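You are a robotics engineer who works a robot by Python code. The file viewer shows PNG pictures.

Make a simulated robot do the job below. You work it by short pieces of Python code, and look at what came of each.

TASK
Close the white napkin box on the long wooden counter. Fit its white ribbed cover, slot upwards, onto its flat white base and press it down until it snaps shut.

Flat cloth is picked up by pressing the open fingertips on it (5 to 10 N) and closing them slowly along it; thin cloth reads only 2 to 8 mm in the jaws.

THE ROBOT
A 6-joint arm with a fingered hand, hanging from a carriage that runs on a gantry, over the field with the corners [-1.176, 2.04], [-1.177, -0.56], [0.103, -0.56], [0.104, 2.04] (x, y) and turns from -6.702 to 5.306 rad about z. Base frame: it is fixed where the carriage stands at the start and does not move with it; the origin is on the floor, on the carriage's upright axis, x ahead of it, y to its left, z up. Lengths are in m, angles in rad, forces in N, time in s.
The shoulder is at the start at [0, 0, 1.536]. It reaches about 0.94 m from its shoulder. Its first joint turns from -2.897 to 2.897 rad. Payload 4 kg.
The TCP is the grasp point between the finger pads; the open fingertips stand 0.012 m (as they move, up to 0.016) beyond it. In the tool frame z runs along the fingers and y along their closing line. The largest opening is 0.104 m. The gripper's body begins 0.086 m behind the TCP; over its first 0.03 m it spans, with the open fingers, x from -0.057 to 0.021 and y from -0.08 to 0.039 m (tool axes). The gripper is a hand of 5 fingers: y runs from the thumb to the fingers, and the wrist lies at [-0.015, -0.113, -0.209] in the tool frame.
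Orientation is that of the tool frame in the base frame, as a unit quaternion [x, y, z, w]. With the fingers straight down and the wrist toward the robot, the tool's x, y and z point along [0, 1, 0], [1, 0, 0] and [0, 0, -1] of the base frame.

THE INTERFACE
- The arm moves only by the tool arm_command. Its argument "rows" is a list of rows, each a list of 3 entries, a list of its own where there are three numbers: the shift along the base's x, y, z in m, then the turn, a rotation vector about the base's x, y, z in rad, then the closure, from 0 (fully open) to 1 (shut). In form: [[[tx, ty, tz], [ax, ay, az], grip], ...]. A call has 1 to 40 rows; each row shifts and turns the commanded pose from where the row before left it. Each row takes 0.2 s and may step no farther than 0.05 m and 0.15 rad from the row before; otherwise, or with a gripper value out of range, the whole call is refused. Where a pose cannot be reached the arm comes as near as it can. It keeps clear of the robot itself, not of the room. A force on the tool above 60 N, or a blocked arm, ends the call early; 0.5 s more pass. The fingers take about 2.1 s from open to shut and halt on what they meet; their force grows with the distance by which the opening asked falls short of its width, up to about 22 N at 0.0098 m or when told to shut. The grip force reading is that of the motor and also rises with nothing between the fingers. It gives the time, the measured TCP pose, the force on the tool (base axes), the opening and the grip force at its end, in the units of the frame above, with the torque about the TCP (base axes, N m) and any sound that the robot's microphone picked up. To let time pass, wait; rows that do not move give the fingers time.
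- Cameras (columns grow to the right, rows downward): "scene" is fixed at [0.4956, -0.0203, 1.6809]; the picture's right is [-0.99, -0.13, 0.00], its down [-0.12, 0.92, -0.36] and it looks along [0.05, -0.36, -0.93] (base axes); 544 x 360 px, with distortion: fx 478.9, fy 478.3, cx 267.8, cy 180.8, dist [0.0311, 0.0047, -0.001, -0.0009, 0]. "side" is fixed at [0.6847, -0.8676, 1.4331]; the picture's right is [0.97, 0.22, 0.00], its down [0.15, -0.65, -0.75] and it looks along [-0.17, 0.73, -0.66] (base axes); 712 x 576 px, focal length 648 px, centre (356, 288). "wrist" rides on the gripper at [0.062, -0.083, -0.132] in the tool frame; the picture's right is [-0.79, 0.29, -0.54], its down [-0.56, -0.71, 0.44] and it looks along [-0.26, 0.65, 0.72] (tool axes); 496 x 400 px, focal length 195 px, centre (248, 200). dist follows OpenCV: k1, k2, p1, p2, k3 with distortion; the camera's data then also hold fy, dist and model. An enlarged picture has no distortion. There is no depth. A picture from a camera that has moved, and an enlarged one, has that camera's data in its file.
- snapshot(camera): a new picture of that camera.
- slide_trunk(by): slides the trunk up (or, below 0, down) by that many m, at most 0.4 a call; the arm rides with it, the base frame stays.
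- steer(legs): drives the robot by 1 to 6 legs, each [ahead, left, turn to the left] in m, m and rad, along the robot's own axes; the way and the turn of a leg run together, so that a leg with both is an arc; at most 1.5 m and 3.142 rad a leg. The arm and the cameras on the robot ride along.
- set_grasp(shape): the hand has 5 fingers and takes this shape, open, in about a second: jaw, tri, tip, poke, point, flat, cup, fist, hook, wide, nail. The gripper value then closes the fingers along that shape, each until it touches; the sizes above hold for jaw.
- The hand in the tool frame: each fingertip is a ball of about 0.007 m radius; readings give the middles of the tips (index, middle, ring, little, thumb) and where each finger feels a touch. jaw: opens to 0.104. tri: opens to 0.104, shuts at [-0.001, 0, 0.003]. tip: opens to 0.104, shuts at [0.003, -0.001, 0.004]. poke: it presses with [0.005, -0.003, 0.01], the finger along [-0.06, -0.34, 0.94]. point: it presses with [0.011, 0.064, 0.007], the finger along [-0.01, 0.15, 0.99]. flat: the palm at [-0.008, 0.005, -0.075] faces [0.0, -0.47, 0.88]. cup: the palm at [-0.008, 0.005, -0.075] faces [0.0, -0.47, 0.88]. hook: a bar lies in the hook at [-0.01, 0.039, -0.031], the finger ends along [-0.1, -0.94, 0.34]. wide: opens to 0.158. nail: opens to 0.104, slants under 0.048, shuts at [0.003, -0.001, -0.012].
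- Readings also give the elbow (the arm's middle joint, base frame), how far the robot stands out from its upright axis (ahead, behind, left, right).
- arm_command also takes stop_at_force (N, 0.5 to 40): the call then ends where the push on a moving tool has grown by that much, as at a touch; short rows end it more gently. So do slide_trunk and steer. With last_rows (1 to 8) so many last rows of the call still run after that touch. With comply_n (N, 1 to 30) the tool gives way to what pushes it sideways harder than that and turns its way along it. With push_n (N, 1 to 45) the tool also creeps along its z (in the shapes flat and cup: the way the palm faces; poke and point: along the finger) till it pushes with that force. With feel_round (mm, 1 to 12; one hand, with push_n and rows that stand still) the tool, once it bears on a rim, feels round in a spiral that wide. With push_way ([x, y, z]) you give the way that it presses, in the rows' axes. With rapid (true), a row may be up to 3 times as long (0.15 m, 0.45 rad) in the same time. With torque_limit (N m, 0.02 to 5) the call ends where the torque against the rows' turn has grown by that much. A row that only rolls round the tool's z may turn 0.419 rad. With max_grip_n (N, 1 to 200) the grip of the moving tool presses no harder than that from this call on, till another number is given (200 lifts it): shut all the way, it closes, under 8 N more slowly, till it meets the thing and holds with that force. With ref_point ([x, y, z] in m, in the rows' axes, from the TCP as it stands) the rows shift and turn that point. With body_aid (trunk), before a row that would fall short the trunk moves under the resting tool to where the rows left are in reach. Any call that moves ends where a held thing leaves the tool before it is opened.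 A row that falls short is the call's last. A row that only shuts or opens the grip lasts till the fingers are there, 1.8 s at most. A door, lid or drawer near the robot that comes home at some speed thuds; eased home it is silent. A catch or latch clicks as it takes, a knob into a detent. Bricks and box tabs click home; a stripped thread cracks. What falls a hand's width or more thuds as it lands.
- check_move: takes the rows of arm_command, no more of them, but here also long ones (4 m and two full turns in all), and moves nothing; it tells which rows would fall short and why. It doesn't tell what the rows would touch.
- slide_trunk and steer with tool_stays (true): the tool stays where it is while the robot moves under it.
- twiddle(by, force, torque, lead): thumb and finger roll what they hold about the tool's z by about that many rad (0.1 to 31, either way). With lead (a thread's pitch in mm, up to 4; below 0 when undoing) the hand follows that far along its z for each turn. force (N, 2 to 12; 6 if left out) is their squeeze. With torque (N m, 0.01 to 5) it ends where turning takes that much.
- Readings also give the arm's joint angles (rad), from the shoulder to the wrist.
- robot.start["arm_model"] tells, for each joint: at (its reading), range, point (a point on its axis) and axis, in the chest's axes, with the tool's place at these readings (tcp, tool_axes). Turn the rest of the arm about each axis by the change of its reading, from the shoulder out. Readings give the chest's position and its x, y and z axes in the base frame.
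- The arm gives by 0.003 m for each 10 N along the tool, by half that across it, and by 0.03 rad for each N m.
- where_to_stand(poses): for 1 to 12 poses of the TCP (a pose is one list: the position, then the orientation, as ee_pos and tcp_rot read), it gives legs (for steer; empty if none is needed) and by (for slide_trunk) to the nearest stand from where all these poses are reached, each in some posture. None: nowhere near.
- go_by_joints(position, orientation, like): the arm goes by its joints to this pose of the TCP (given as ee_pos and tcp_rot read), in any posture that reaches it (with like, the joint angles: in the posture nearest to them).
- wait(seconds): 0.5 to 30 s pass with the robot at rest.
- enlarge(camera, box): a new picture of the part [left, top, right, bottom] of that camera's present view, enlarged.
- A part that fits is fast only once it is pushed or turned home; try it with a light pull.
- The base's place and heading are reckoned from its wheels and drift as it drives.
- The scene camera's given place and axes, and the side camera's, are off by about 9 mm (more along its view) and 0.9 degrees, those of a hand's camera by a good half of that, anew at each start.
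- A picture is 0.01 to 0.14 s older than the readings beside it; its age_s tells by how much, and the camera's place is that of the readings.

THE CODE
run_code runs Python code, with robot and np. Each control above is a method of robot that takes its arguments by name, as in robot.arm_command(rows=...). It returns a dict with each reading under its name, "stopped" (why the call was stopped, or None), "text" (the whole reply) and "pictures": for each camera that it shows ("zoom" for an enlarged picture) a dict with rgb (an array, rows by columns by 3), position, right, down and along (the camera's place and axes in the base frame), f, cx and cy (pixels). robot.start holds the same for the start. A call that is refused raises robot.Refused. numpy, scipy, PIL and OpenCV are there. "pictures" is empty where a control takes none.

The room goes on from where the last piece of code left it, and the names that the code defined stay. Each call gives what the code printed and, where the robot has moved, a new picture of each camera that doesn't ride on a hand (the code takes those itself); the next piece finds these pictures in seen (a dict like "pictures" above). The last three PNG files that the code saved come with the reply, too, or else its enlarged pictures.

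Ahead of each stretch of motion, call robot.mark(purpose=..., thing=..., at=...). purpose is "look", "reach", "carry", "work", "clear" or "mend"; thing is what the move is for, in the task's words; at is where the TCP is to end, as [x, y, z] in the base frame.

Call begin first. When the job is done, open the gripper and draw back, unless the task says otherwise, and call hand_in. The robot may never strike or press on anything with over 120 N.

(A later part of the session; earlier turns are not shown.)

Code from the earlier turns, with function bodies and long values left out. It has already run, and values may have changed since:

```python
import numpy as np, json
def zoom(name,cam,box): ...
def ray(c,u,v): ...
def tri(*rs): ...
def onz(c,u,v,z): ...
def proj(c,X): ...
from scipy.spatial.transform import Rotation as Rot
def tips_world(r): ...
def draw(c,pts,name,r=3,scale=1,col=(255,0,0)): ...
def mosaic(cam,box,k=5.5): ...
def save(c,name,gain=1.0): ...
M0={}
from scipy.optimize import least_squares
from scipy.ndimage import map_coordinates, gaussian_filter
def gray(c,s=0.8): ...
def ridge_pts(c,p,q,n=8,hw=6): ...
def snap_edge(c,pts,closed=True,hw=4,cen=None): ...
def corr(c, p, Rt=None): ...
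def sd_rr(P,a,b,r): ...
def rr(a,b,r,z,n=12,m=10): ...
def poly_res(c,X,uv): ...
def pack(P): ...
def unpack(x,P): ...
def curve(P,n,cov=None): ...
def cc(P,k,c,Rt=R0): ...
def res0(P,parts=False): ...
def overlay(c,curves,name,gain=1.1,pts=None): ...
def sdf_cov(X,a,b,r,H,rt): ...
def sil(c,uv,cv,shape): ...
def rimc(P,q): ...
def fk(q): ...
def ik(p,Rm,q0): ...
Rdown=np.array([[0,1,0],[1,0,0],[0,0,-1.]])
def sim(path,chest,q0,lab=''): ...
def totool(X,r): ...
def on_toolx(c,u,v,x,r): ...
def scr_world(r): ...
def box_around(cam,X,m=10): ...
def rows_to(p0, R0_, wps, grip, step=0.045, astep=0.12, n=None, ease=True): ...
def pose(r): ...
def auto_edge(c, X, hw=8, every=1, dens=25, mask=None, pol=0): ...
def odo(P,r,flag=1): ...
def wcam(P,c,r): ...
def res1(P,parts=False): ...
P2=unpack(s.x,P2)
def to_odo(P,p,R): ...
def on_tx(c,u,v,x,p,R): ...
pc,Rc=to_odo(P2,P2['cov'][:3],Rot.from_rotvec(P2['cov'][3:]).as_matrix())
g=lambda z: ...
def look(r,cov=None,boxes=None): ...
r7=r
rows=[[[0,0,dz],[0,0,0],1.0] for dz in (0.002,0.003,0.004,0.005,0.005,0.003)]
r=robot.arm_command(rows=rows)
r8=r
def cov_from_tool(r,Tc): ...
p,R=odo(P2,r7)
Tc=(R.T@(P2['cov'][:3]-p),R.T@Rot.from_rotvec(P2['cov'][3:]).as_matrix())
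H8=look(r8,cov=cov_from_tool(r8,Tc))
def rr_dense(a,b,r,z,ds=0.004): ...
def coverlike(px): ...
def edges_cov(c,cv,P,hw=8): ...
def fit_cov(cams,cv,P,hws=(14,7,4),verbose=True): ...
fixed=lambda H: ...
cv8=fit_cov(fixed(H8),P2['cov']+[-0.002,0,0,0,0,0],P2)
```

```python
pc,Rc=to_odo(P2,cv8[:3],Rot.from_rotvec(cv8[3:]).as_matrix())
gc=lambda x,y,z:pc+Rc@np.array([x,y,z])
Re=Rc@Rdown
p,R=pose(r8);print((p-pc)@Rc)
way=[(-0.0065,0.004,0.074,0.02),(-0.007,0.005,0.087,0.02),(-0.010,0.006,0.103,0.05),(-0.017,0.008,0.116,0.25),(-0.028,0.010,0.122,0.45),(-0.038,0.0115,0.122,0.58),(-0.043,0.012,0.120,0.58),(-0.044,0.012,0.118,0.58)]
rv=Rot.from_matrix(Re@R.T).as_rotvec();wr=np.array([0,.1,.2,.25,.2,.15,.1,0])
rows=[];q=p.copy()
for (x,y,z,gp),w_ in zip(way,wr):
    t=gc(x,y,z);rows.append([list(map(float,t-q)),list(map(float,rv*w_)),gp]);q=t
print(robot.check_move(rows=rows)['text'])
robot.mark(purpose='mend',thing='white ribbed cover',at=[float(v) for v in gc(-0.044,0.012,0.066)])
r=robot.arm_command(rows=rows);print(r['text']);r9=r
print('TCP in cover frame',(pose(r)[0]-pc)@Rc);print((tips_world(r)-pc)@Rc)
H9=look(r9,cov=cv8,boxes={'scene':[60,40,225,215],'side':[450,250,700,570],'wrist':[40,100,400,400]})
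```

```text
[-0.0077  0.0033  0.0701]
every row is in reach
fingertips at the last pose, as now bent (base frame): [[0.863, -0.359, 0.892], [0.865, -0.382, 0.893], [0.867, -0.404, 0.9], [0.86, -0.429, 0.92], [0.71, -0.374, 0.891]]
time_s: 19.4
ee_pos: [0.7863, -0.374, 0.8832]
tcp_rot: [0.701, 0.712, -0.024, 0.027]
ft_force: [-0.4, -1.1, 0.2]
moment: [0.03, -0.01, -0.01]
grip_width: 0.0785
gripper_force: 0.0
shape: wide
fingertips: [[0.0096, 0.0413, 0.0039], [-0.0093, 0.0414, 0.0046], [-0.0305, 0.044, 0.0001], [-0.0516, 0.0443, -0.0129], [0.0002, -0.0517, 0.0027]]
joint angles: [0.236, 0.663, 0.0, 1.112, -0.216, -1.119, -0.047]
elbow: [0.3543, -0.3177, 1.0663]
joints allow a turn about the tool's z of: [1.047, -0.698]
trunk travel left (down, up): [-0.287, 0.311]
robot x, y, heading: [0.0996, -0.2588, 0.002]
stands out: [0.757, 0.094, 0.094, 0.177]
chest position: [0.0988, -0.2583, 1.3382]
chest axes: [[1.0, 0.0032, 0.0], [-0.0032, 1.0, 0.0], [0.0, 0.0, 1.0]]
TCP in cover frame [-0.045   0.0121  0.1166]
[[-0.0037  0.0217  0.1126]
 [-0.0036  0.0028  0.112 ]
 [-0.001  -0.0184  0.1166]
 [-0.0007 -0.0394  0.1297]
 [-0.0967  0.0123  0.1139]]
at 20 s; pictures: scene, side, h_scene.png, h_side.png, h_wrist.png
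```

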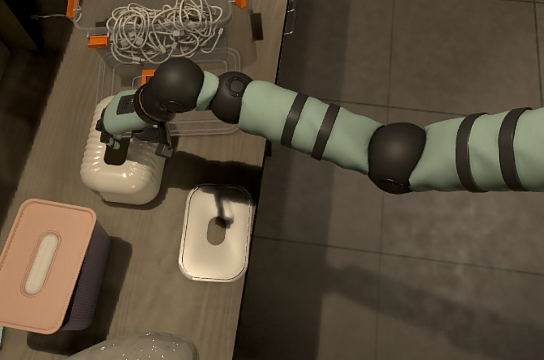

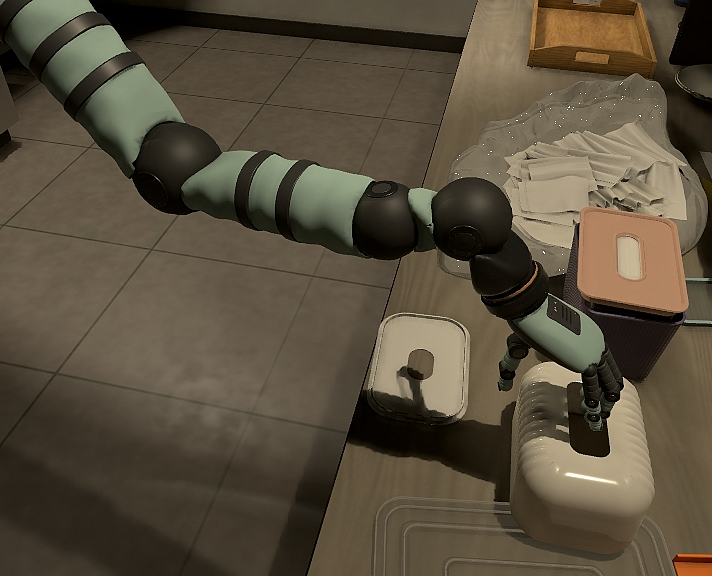

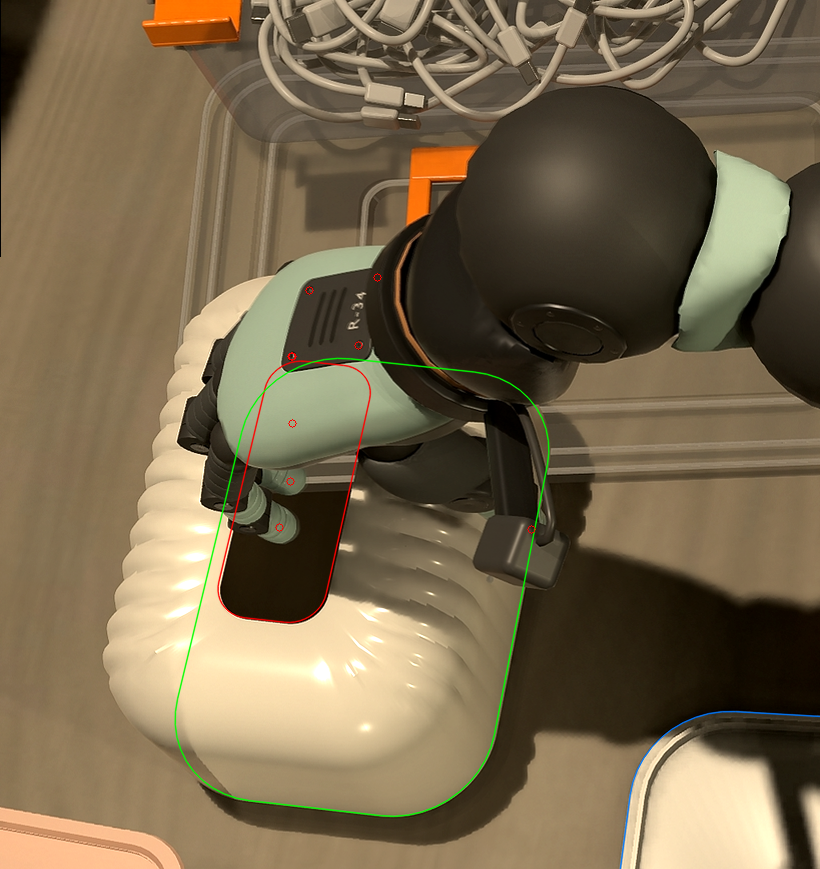

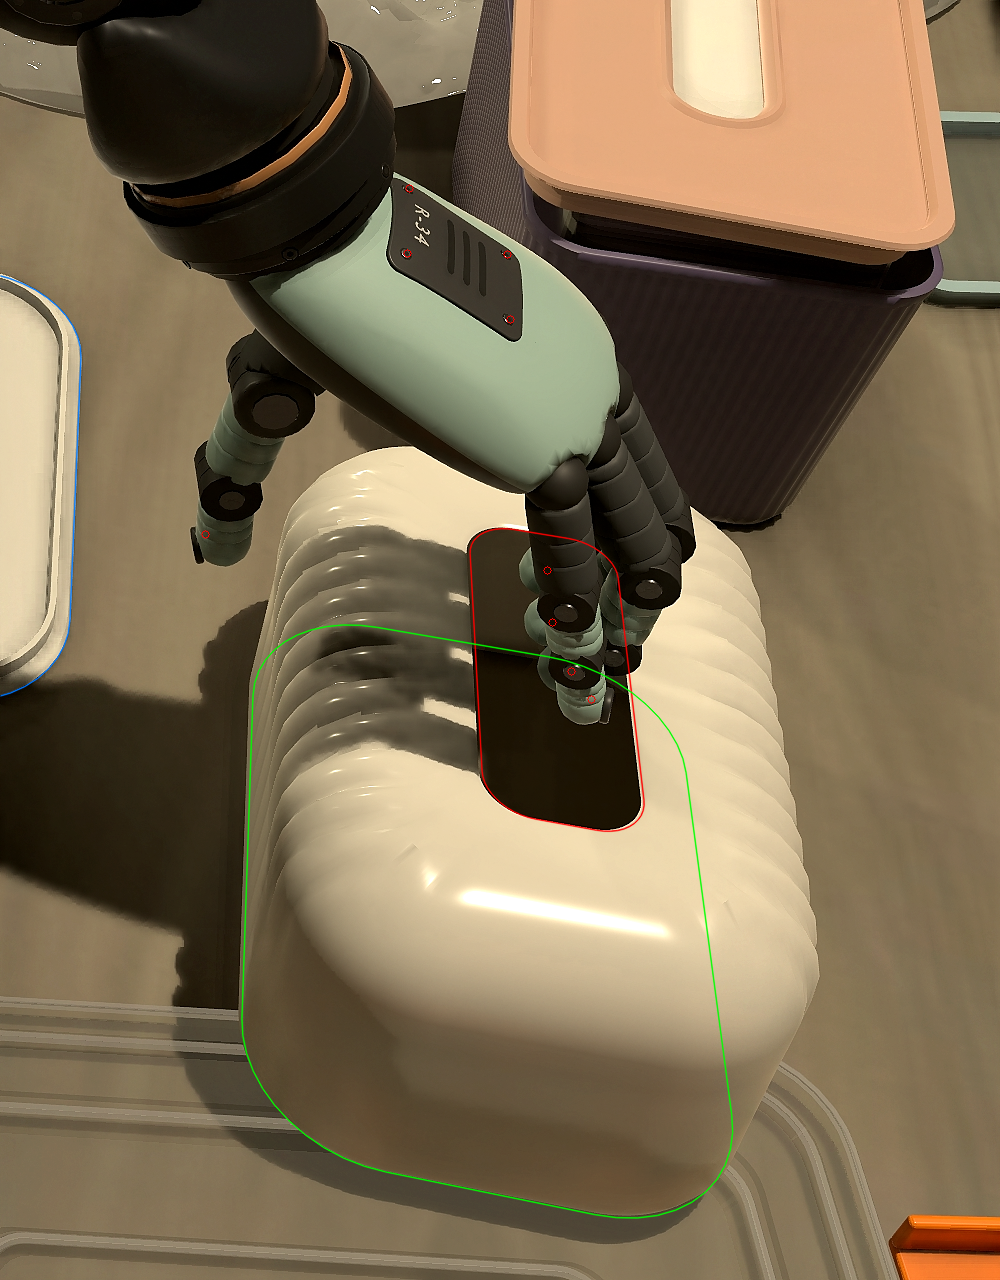

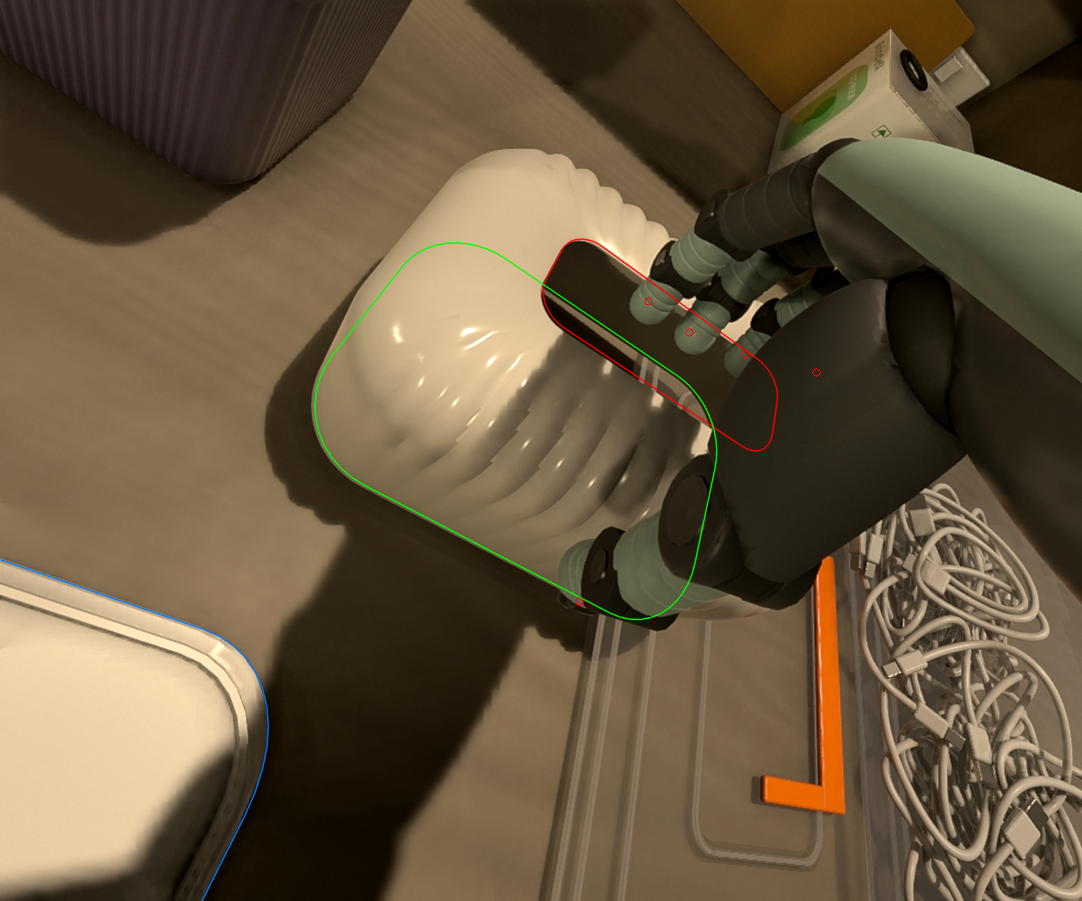

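```python
sdc=cc(P2,'side',H9['side']);p,R=odo(P2,r9)
for k,uv,x in [('thIP',(231,498),-0.007),('thMCP',(276,411),-0.005),('thTip',(224,541),0),('litPIP',(566,613),-0.059),('litDIP',(576,672),-0.058),('litTip',(584,702),-0.051),('ringPIP',(651,588),-0.039),('ringDIP',(617,659),-0.038)]:print(k,on_tx(sdc,*uv,x,p,R))
wc=wcam(P2,H9['wrist'],r9);scc=cc(P2,'scene',H9['scene'])
for k,a_,b_ in [('idxTip',(650,305),(283,528)),('idxDIP',(661,259),(243,524)),('idxPIP',(708,211),(222,503)),('midTip',(695,335),(288,479))]:
    X,e=tri(ray(wc,*a_),ray(scc,*b_));print(k,R.T@(X-p),np.round(e,4))
cv9=fit_cov(fixed(H9),cv8,P2);print(cv9)
```

```text
thIP [-0.007  -0.0481 -0.0192]
thMCP [-0.005  -0.0416 -0.0509]
thTip [ 0.     -0.0465  0.004 ]
litPIP [-0.059   0.0292 -0.0487]
litDIP [-0.058   0.0365 -0.0282]
litTip [-0.051   0.0431 -0.0109]
ringPIP [-0.039   0.0525 -0.0425]
ringDIP [-0.038   0.0512 -0.0149]
idxTip [0.0095 0.0396 0.003 ] [0.0005 0.0005]
idxDIP [ 0.0143  0.0506 -0.0067] [0.0006 0.0006]
idxPIP [ 0.0175  0.0479 -0.0355] [0.0006 0.0006]
midTip [-0.0111  0.0427  0.0054] [0.0008 0.0008]
[('scene', 'slot', 32), ('scene', 'bot', 38), ('side', 'slot', 47), ('side', 'bot', 21)] median res 0.2 sd [0.0001 0.0001 0.0001 0.0012 0.0014 0.0014]
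[ 0.8303 -0.3922  0.7671 -0.0662 -0.0065  0.0195]
at 20 s; pictures: none, as the robot has not moved
```

```python
pc,Rc=to_odo(P2,cv9[:3],Rot.from_rotvec(cv9[3:]).as_matrix())
Rrel=Rot.from_rotvec([0.10,0,0]).as_matrix()@Rot.from_rotvec([0,-0.22,0]).as_matrix()@Rdown
Re=Rc@Rrel;tgt=gc(-0.0455,0.009,0.0755)
tp=np.array(r9['fingertips']);print('open tips',tp@Rrel.T+[-0.0455,0.009,0.0755])
p,R=pose(r9)
rows=rows_to(p,R,([tgt],Re),0.58,n=9)
# the later placing pose, to check the reach
pb,Rb=to_odo(P2,P2['base'][:3],Rot.from_rotvec([0,0,P2['base'][3]]).as_matrix())
later=rows_to(tgt,Re,([tgt+[0,0,0.03]],Re),0.58,n=2)+rows_to(tgt+[0,0,0.03],Re,([pb+Rb@[-0.0455,0.009,0.105]],Rb@Rrel),0.58,n=8)+[[[0,0,-0.03],[0,0,0],0.58]]
print(robot.check_move(rows=rows+later)['text'])
sim([(tgt,Re),(tgt+[0,0,.03],Re),(pb+Rb@[-0.0455,0.009,0.105],Rb@Rrel),(pb+Rb@[-0.0455,0.009,0.075],Rb@Rrel),(pb+Rb@[0,0.009,0.125],Rb@Rdown)],np.array([0.1,-0.258,1.338]),r9['joint angles'])
robot.mark(purpose='mend',thing='white ribbed cover',at=[float(v) for v in tgt])
r=robot.arm_command(rows=rows,stop_at_force=4);print(r['text']);r10=r
print('TCP in cover frame',(pose(r)[0]-pc)@Rc);print((tips_world(r)-pc)@Rc)
if r['stopped'] is None:
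    r=robot.arm_command(rows=[[[0,0,0],[0,0,0],1.0]],max_grip_n=5);print(r['text']);r10=r
    print((tips_world(r)-pc)@Rc)
H10=look(r10,cov=cv9,boxes={'scene':[60,40,225,215],'side':[450,250,700,570],'wrist':[40,100,400,400]})
```

```text
open tips [[-0.0043  0.018   0.0816]
 [-0.0041 -0.0007  0.0791]
 [-0.0025 -0.0223  0.0819]
 [-0.0051 -0.0446  0.0925]
 [-0.0954  0.0106  0.0617]]
every row is in reach
fingertips at the last pose, as now bent (base frame): [[0.628, -0.244, 0.843], [0.63, -0.263, 0.841], [0.631, -0.282, 0.843], [0.63, -0.306, 0.852], [0.545, -0.257, 0.825]]
 [ 0.785 -0.38   0.842] [ 0.32  0.55  0.    1.09 -0.39 -0.76  0.08] 0.0
 [ 0.785 -0.38   0.872] [ 0.33  0.55  0.    1.18 -0.44 -0.85  0.13] 0.0
 [ 0.589 -0.256  0.868] [ 0.27 -0.    0.    1.97 -0.67 -1.04  0.45] 0.0
 [ 0.589 -0.256  0.838] [ 0.24 -0.03  0.    1.9  -0.55 -0.96  0.33] 0.0
 [ 0.634 -0.252  0.888] [ 0.17  0.27  0.    1.8  -0.79 -1.37  0.58] 0.0022
time_s: 22.1
ee_pos: [0.7861, -0.3779, 0.8425]
tcp_rot: [0.696, 0.709, 0.092, 0.064]
ft_force: [0.7, 0.5, 0.6]
moment: [-0.05, 0.01, -0.01]
grip_width: 0.0663
gripper_force: 0.1
shape: wide
fingertips: [[0.009, 0.0395, 0.0042], [-0.0105, 0.0402, 0.0041], [-0.0287, 0.04, -0.0003], [-0.0511, 0.0391, -0.0102], [-0.0001, -0.0427, 0.003]]
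touch: [-, -, -, [-0.053, 0.0304, -0.0211], -]
joint angles: [0.33, 0.552, 0.0, 1.087, -0.401, -0.764, 0.084]
elbow: [0.3165, -0.3351, 1.0343]
joints allow a turn about the tool's z of: [1.396, -0.524]
trunk travel left (down, up): [-0.287, 0.311]
robot x, y, heading: [0.0996, -0.2588, 0.002]
stands out: [0.747, 0.094, 0.094, 0.199]
chest position: [0.099, -0.2582, 1.3382]
chest axes: [[1.0, 0.0032, 0.0001], [-0.0032, 1.0, 0.0001], [-0.0001, -0.0001, 1.0]]
TCP in cover frame [-0.0446  0.0107  0.0758]
[[-0.0051  0.0194  0.081 ]
 [-0.0044 -0.0001  0.0793]
 [-0.0055 -0.0186  0.0816]
 [-0.0084 -0.0419  0.0887]
 [-0.0857  0.0117  0.0637]]
time_s: 23.6
ee_pos: [0.7861, -0.3777, 0.8426]
tcp_rot: [0.697, 0.708, 0.092, 0.063]
ft_force: [-0.4, -0.1, 0.0]
mean force: [0.01, 0.2, 0.03]
moment: [-0.01, -0.06, 0.03]
grip_width: 0.0407
gripper_force: 0.2
shape: wide
fingertips: [[0.0078, 0.0248, 0.004], [-0.0102, 0.0208, 0.0035], [-0.0285, 0.0213, 0.0007], [-0.0506, 0.0389, -0.0121], [0.0003, -0.0329, 0.0033]]
joint angles: [0.328, 0.552, 0.0, 1.086, -0.4, -0.766, 0.084]
elbow: [0.317, -0.3325, 1.0394]
joints allow a turn about the tool's z of: [1.396, -0.524]
trunk travel left (down, up): [-0.287, 0.311]
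robot x, y, heading: [0.0996, -0.2588, 0.002]
stands out: [0.737, 0.094, 0.094, 0.199]
chest position: [0.0989, -0.2583, 1.3382]
chest axes: [[1.0, 0.0032, 0.0], [-0.0032, 1.0, 0.0], [0.0, 0.0, 1.0]]
[[-0.0195  0.0185  0.0781]
 [-0.0235  0.0007  0.0758]
 [-0.0236 -0.0178  0.0767]
 [-0.0091 -0.0415  0.0906]
 [-0.076   0.0122  0.0658]]
at 24 s; pictures: scene, side, h_scene.png, h_side.png, h_wrist.png
```

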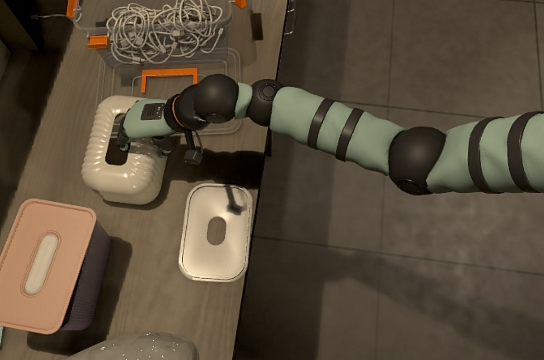

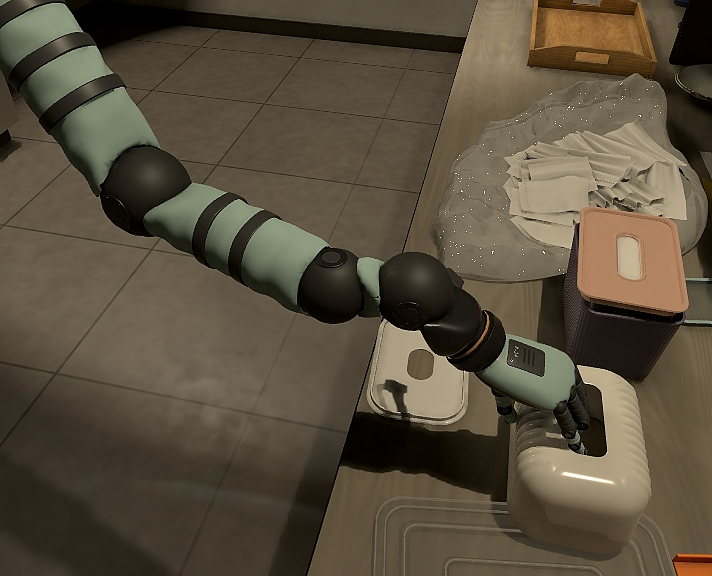

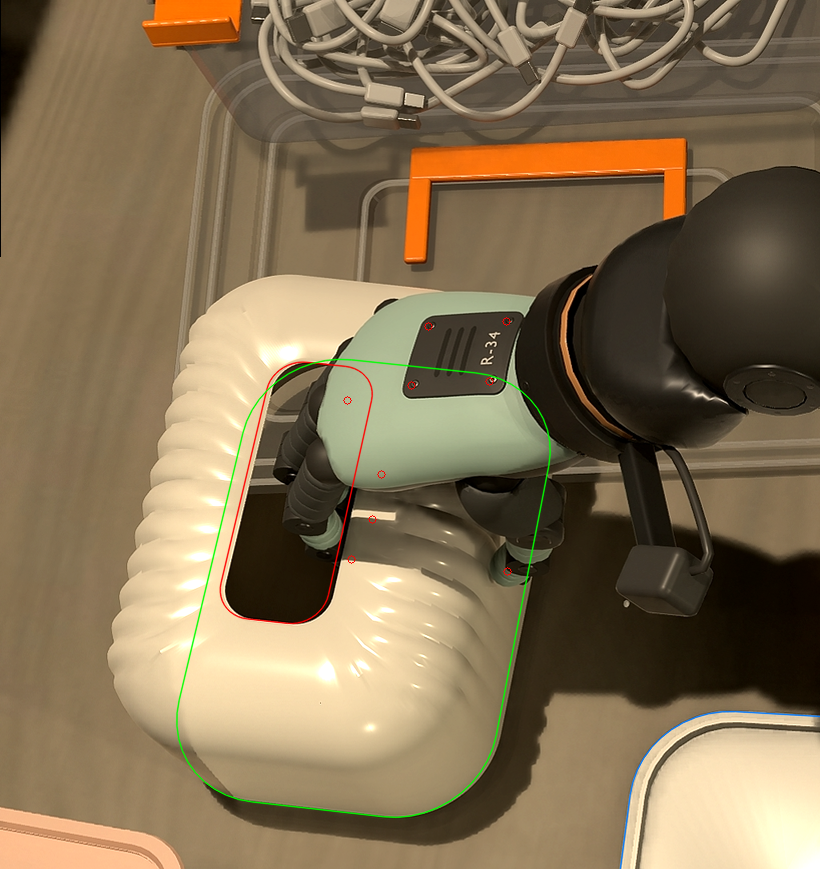

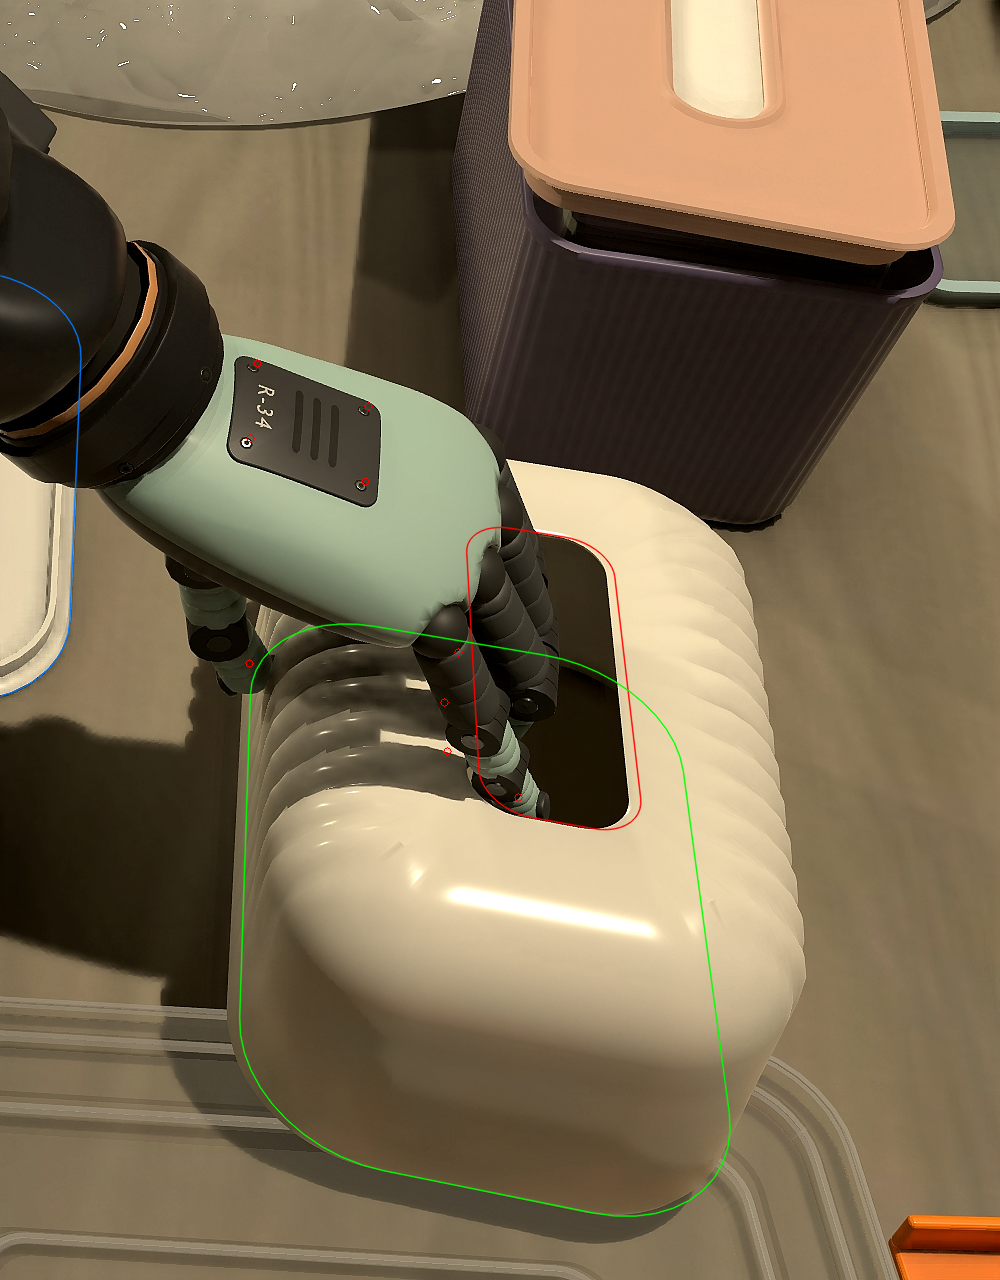

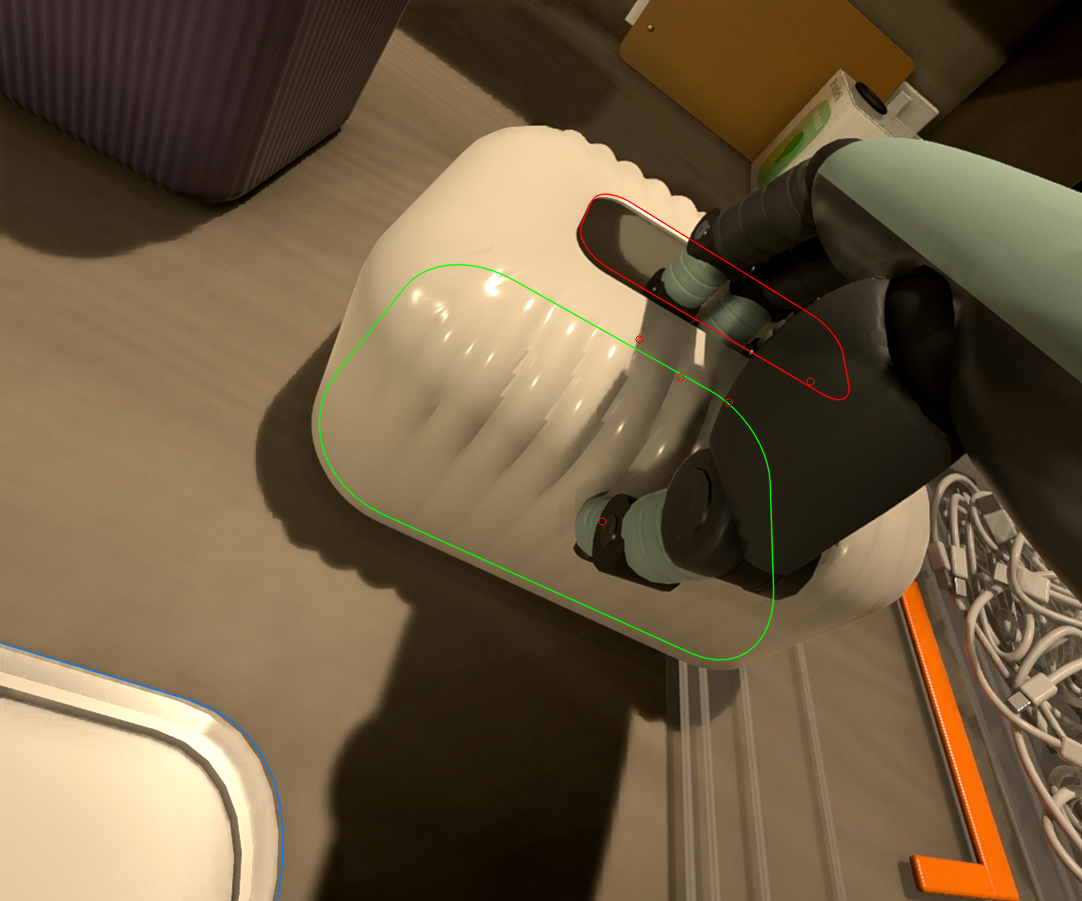

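```python
r=robot.arm_command(rows=[[[0,0,0],[0,0,0],1.0]]*3);print(r['text']);r11=r
bx={'scene':[60,40,225,215],'side':[450,250,700,570]}
H11={k:mosaic(k,bx[k],k={'scene':5,'side':4}[k]) for k in bx}
cv11=fit_cov(fixed(H11),cv9+[-0.003,0,0,0,0,0],P2);print(cv11)
def in_cov(r,cv,X):
    p,R=odo(P2,r);return Rot.from_rotvec(cv[3:]).inv().apply(np.atleast_2d(X)@R.T+p-cv[:3])
print(in_cov(r,cv11,r['fingertips']));print(r.get('touch'))
overlay(cc(P2,'side',H11['side']),[curve(P2,n,cv11) for n in('slot','bot')],'h_side.png')
```

```text
time_s: 24.9
ee_pos: [0.7858, -0.3776, 0.8423]
tcp_rot: [0.697, 0.709, 0.091, 0.063]
ft_force: [0.3, 0.1, 0.1]
mean force: [-0.5, 0.19, 0.24]
moment: [0.01, 0.03, -0.01]
grip_width: 0.0331
gripper_force: 4.7
shape: wide
fingertips: [[0.0082, 0.0225, 0.0029], [-0.0097, 0.0134, 0.0049], [-0.0266, 0.0174, 0.0002], [-0.0515, 0.0415, -0.0122], [0.0004, -0.031, 0.0029]]
touch: [[0.0083, 0.0256, -0.0144], [-0.0105, 0.0258, -0.0156], [-0.0294, 0.0257, -0.0182], -, [0.0001, -0.0262, 0.0043]]
joint angles: [0.328, 0.553, 0.0, 1.086, -0.401, -0.77, 0.084]
elbow: [0.317, -0.3325, 1.0394]
joints allow a turn about the tool's z of: [1.396, -0.524]
trunk travel left (down, up): [-0.287, 0.311]
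robot x, y, heading: [0.0995, -0.2588, 0.002]
stands out: [0.732, 0.095, 0.094, 0.199]
chest position: [0.0988, -0.2583, 1.3382]
chest axes: [[1.0, 0.0032, -0.0001], [-0.0032, 1.0, 0.0], [0.0001, 0.0, 1.0]]
[('scene', 'slot', 62), ('scene', 'bot', 32), ('side', 'slot', 53), ('side', 'bot', 25)] median res 0.17 sd [0.0001 0.0001 0.0001 0.0013 0.0013 0.0012]
[ 0.8288 -0.3935  0.768  -0.0685 -0.0225 -0.0064]
[[-0.0202  0.0196  0.0779]
 [-0.0282  0.002   0.0723]
 [-0.0248 -0.0153  0.0759]
 [-0.0028 -0.0413  0.09  ]
 [-0.0724  0.0115  0.0666]]
[[0.0083, 0.0256, -0.0144], [-0.0105, 0.0258, -0.0156], [-0.0294, 0.0257, -0.0182], None, [0.0001, -0.0262, 0.0043]]
at 25 s; pictures: scene, side, h_side.png
```

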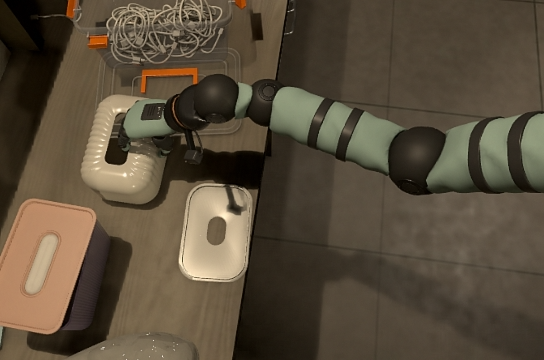

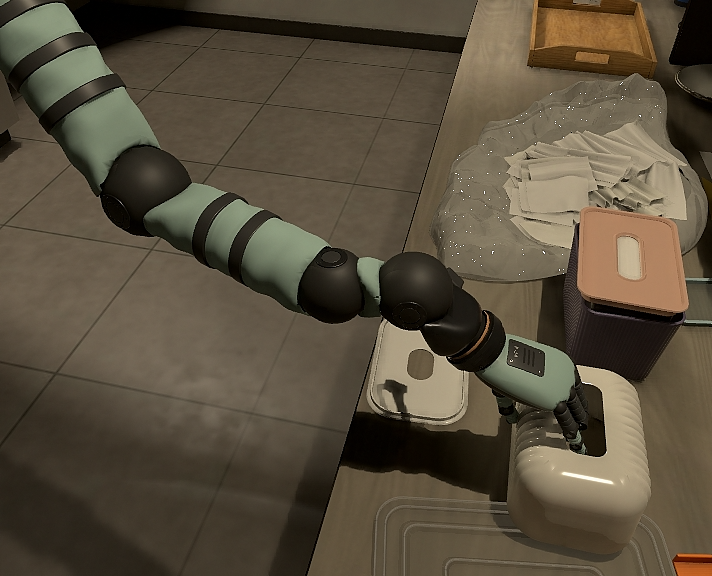

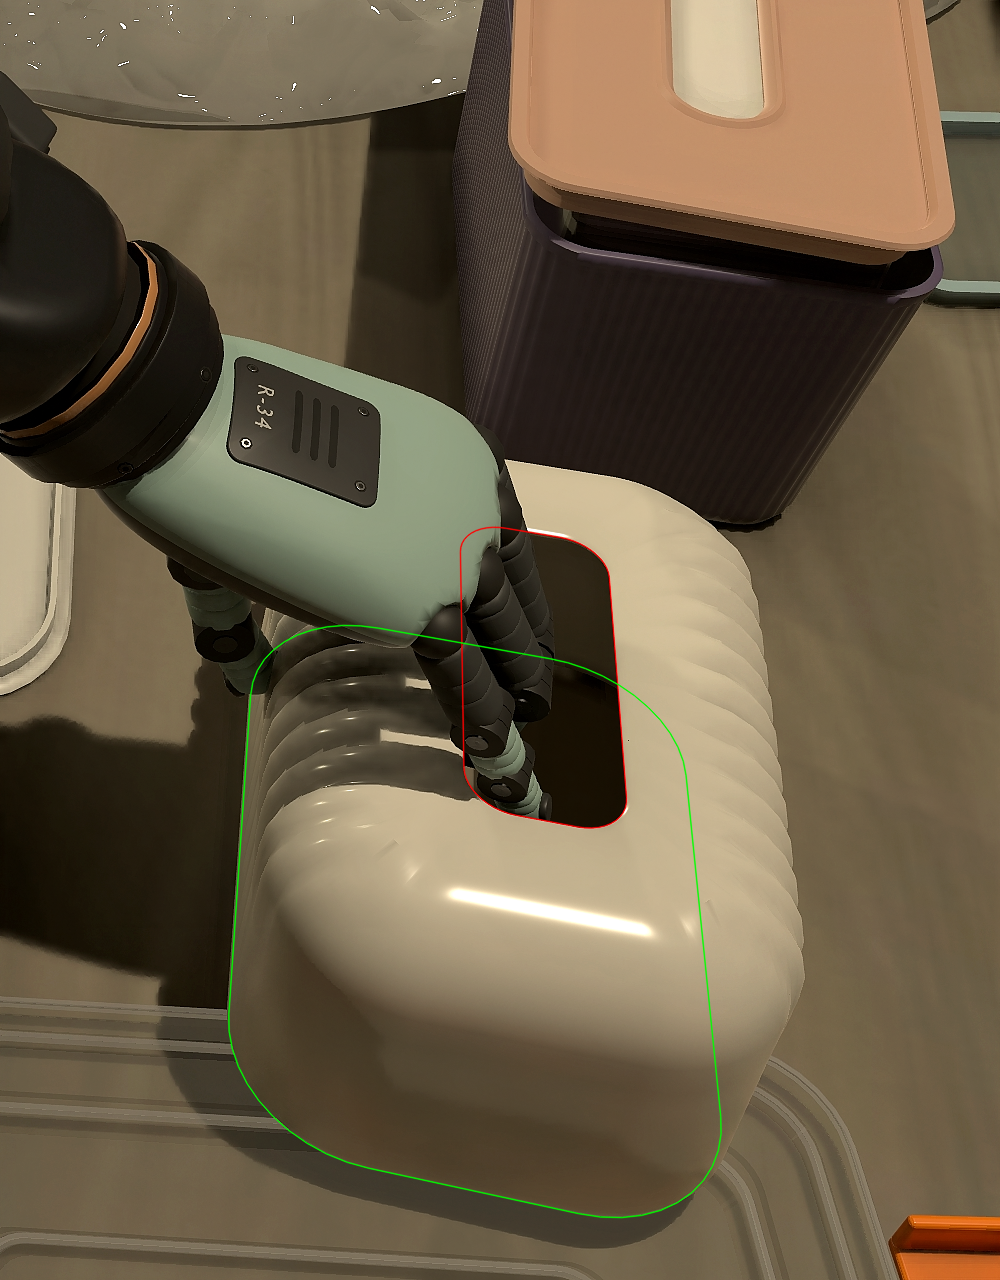

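```python
robot.mark(purpose='carry',thing='white ribbed cover',at=[0.59,-0.255,0.84])
rows=[[[0,0,dz],[0,0,0],1.0] for dz in (0.002,0.004,0.006,0.007,0.006,0.004,0.001)]
r=robot.arm_command(rows=rows);print(r['text']);r12=r
def rel(r,cv):
    p,R=odo(P2,r);return (R.T@(cv[:3]-p),R.T@Rot.from_rotvec(cv[3:]).as_matrix())
Tc=rel(r11,cv11)
H12={k:mosaic(k,bx[k],k={'scene':5,'side':4}[k]) for k in bx}
pred=cov_from_tool(r12,Tc)
cv12=fit_cov(fixed(H12),pred,P2,hws=(25,14,7,4));print('pred',pred,'fit',cv12)
for k in H12: overlay(cc(P2,k,H12[k]),[curve(P2,n,cv12) for n in('slot','bot')],'h_'+k+'.png')
```

```text
time_s: 26.6
ee_pos: [0.785, -0.3789, 0.8723]
tcp_rot: [0.697, 0.709, 0.091, 0.063]
ft_force: [-0.5, -0.4, -0.8]
moment: [0.01, 0.05, 0.0]
grip_width: 0.0235
gripper_force: 5.0
shape: wide
fingertips: [[0.0072, 0.0167, 0.0031], [-0.0103, 0.0087, 0.0038], [-0.0266, 0.0174, 0.0002], [-0.0515, 0.0415, -0.0122], [-0.0003, -0.0237, 0.0023]]
touch: [[0.0096, 0.02, -0.0102], [-0.0092, 0.019, -0.0116], -, -, [-0.0007, -0.0189, 0.0067]]
joint angles: [0.335, 0.557, 0.0, 1.173, -0.449, -0.852, 0.14]
elbow: [0.3182, -0.3313, 1.0375]
joints allow a turn about the tool's z of: [1.396, -0.698]
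trunk travel left (down, up): [-0.287, 0.311]
robot x, y, heading: [0.0995, -0.2588, 0.002]
stands out: [0.732, 0.095, 0.094, 0.201]
chest position: [0.0987, -0.2583, 1.3382]
chest axes: [[1.0, 0.0032, -0.0001], [-0.0032, 1.0, 0.0001], [0.0001, -0.0001, 1.0]]
[('scene', 'slot', 63), ('scene', 'bot', 15), ('side', 'slot', 57), ('side', 'bot', 19)] median res 0.1 sd [0.0002 0.0001 0.0001 0.0012 0.0024 0.0012]
pred [ 0.828  -0.3948  0.798  -0.0685 -0.0225 -0.0064] fit [ 0.8549 -0.3925  0.8068 -0.0067 -0.388  -0.0897]
at 27 s; pictures: scene, side, h_scene.png, h_side.png
```

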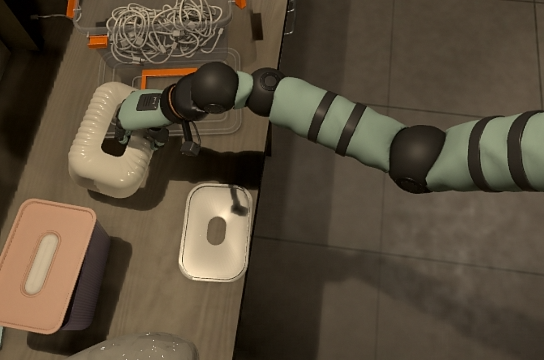

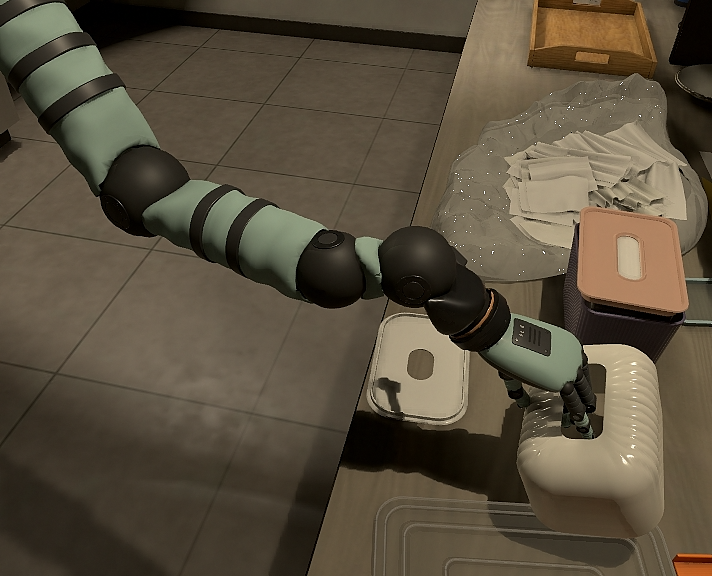

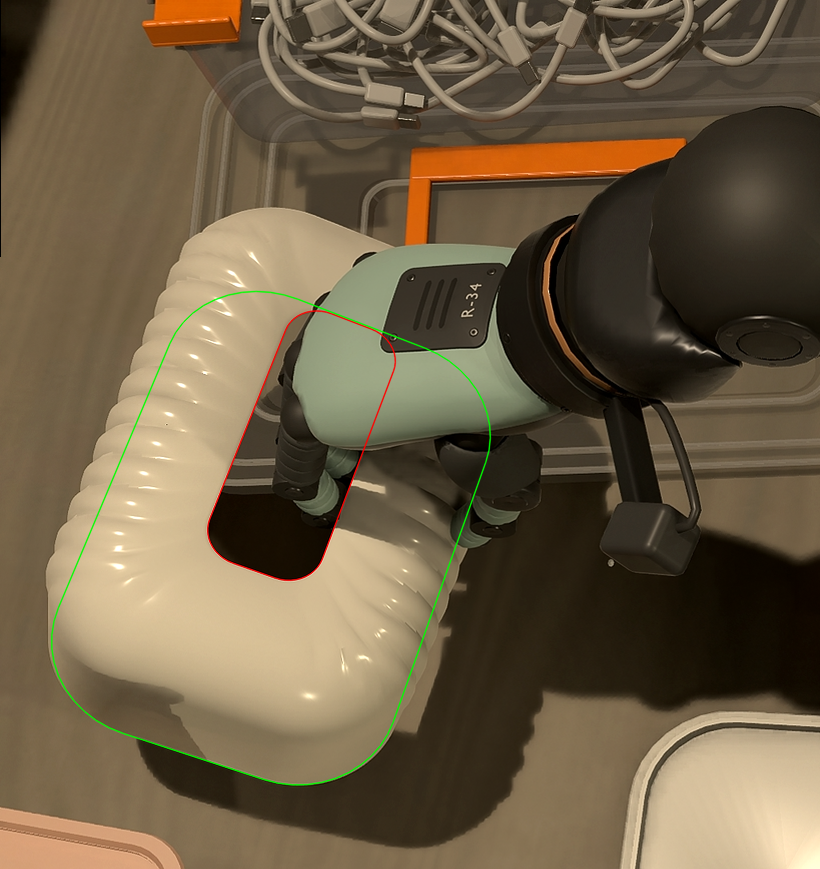

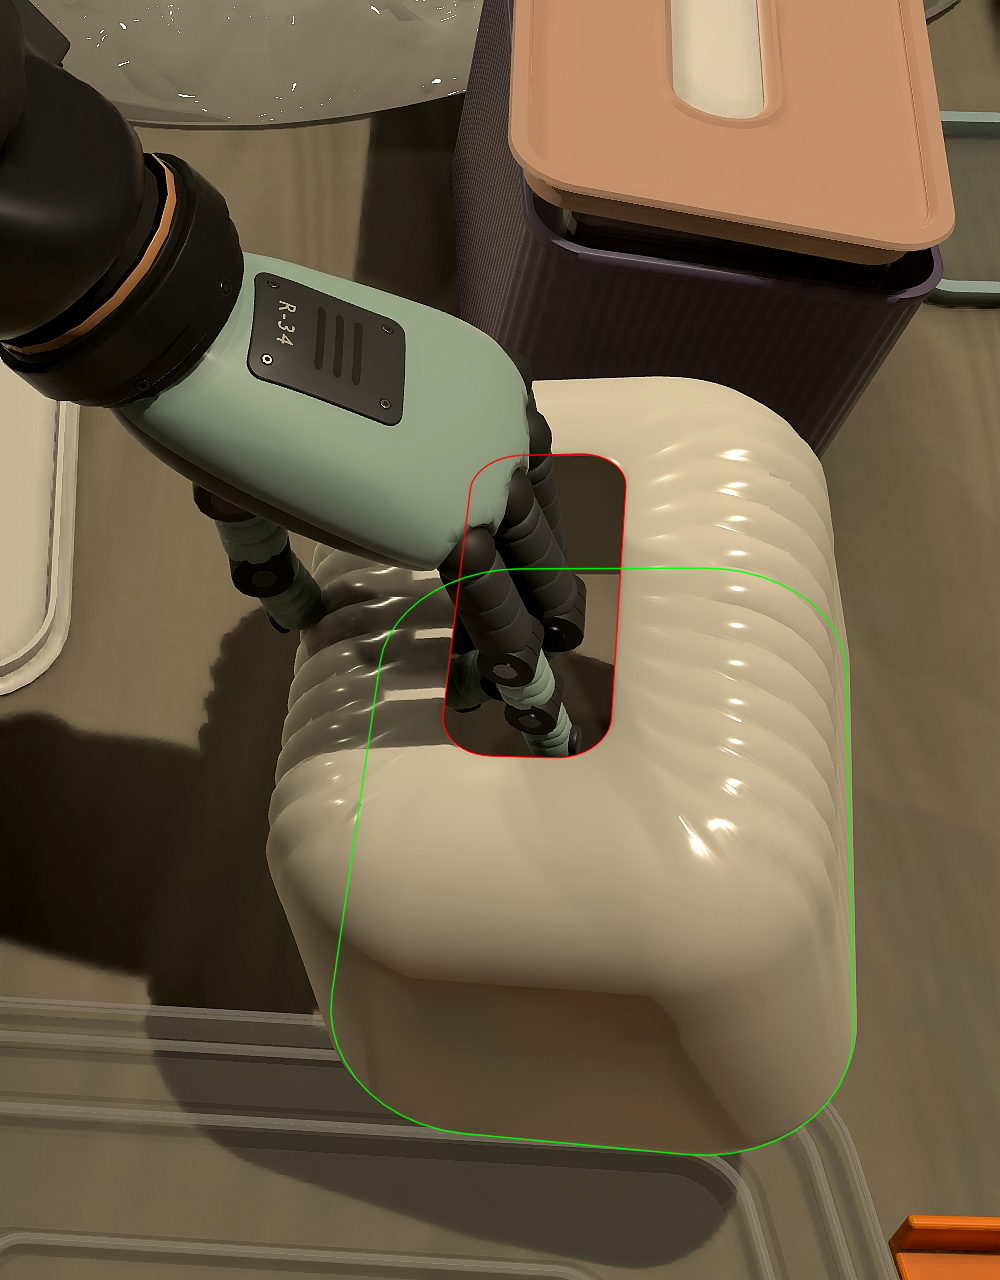

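```python
print('tips',in_cov(r12,cv12,r12['fingertips']))
tc=in_cov(r12,cv12,[t for t in r12['touch'] if t is not None]);print('touch',tc)
th=tc[-1];tt=in_cov(r12,cv12,r12['fingertips'])[4]
print('theta',np.degrees(np.arctan2(tt[2]-0.0668,-tt[0]-0.0362)),'line to edge',np.degrees(np.arctan2(0.096-th[2],-0.0205-th[0])))
cv12b=fit_cov([cc(P2,k,mosaic(k,bx[k],k={'scene':5,'side':4}[k])) for k in bx],cv12,P2,hws=(7,4));print(cv12b)
Hw=mosaic('wrist',[40,100,400,400],k=3);overlay(wcam(P2,Hw,r12),[curve(P2,n,cv12) for n in('slot','bot','outer')],'h_wrist.png',gain=1.4)
z=mosaic('side',[490,350,630,460],k=6);save(z,'h_side.png',1.6)
```

```text
tips [[-0.0271  0.0174  0.0817]
 [-0.0334 -0.0008  0.0812]
 [-0.0227 -0.0163  0.0822]
 [ 0.0054 -0.0391  0.0887]
 [-0.0658  0.0057  0.0888]]
touch [[-0.0217  0.0194  0.0944]
 [-0.0207  0.0006  0.0947]
 [-0.0619  0.0061  0.0836]]
theta 36.57557478375897 line to edge 16.65255805005149
[('scene', 'slot', 63), ('scene', 'bot', 15), ('side', 'slot', 57), ('side', 'bot', 19)] median res 0.11 sd [0.0002 0.0001 0.0001 0.0012 0.0024 0.0012]
[ 0.8549 -0.3925  0.8068 -0.0066 -0.388  -0.0896]
at 27 s; pictures: h_wrist.png, h_side.png
```

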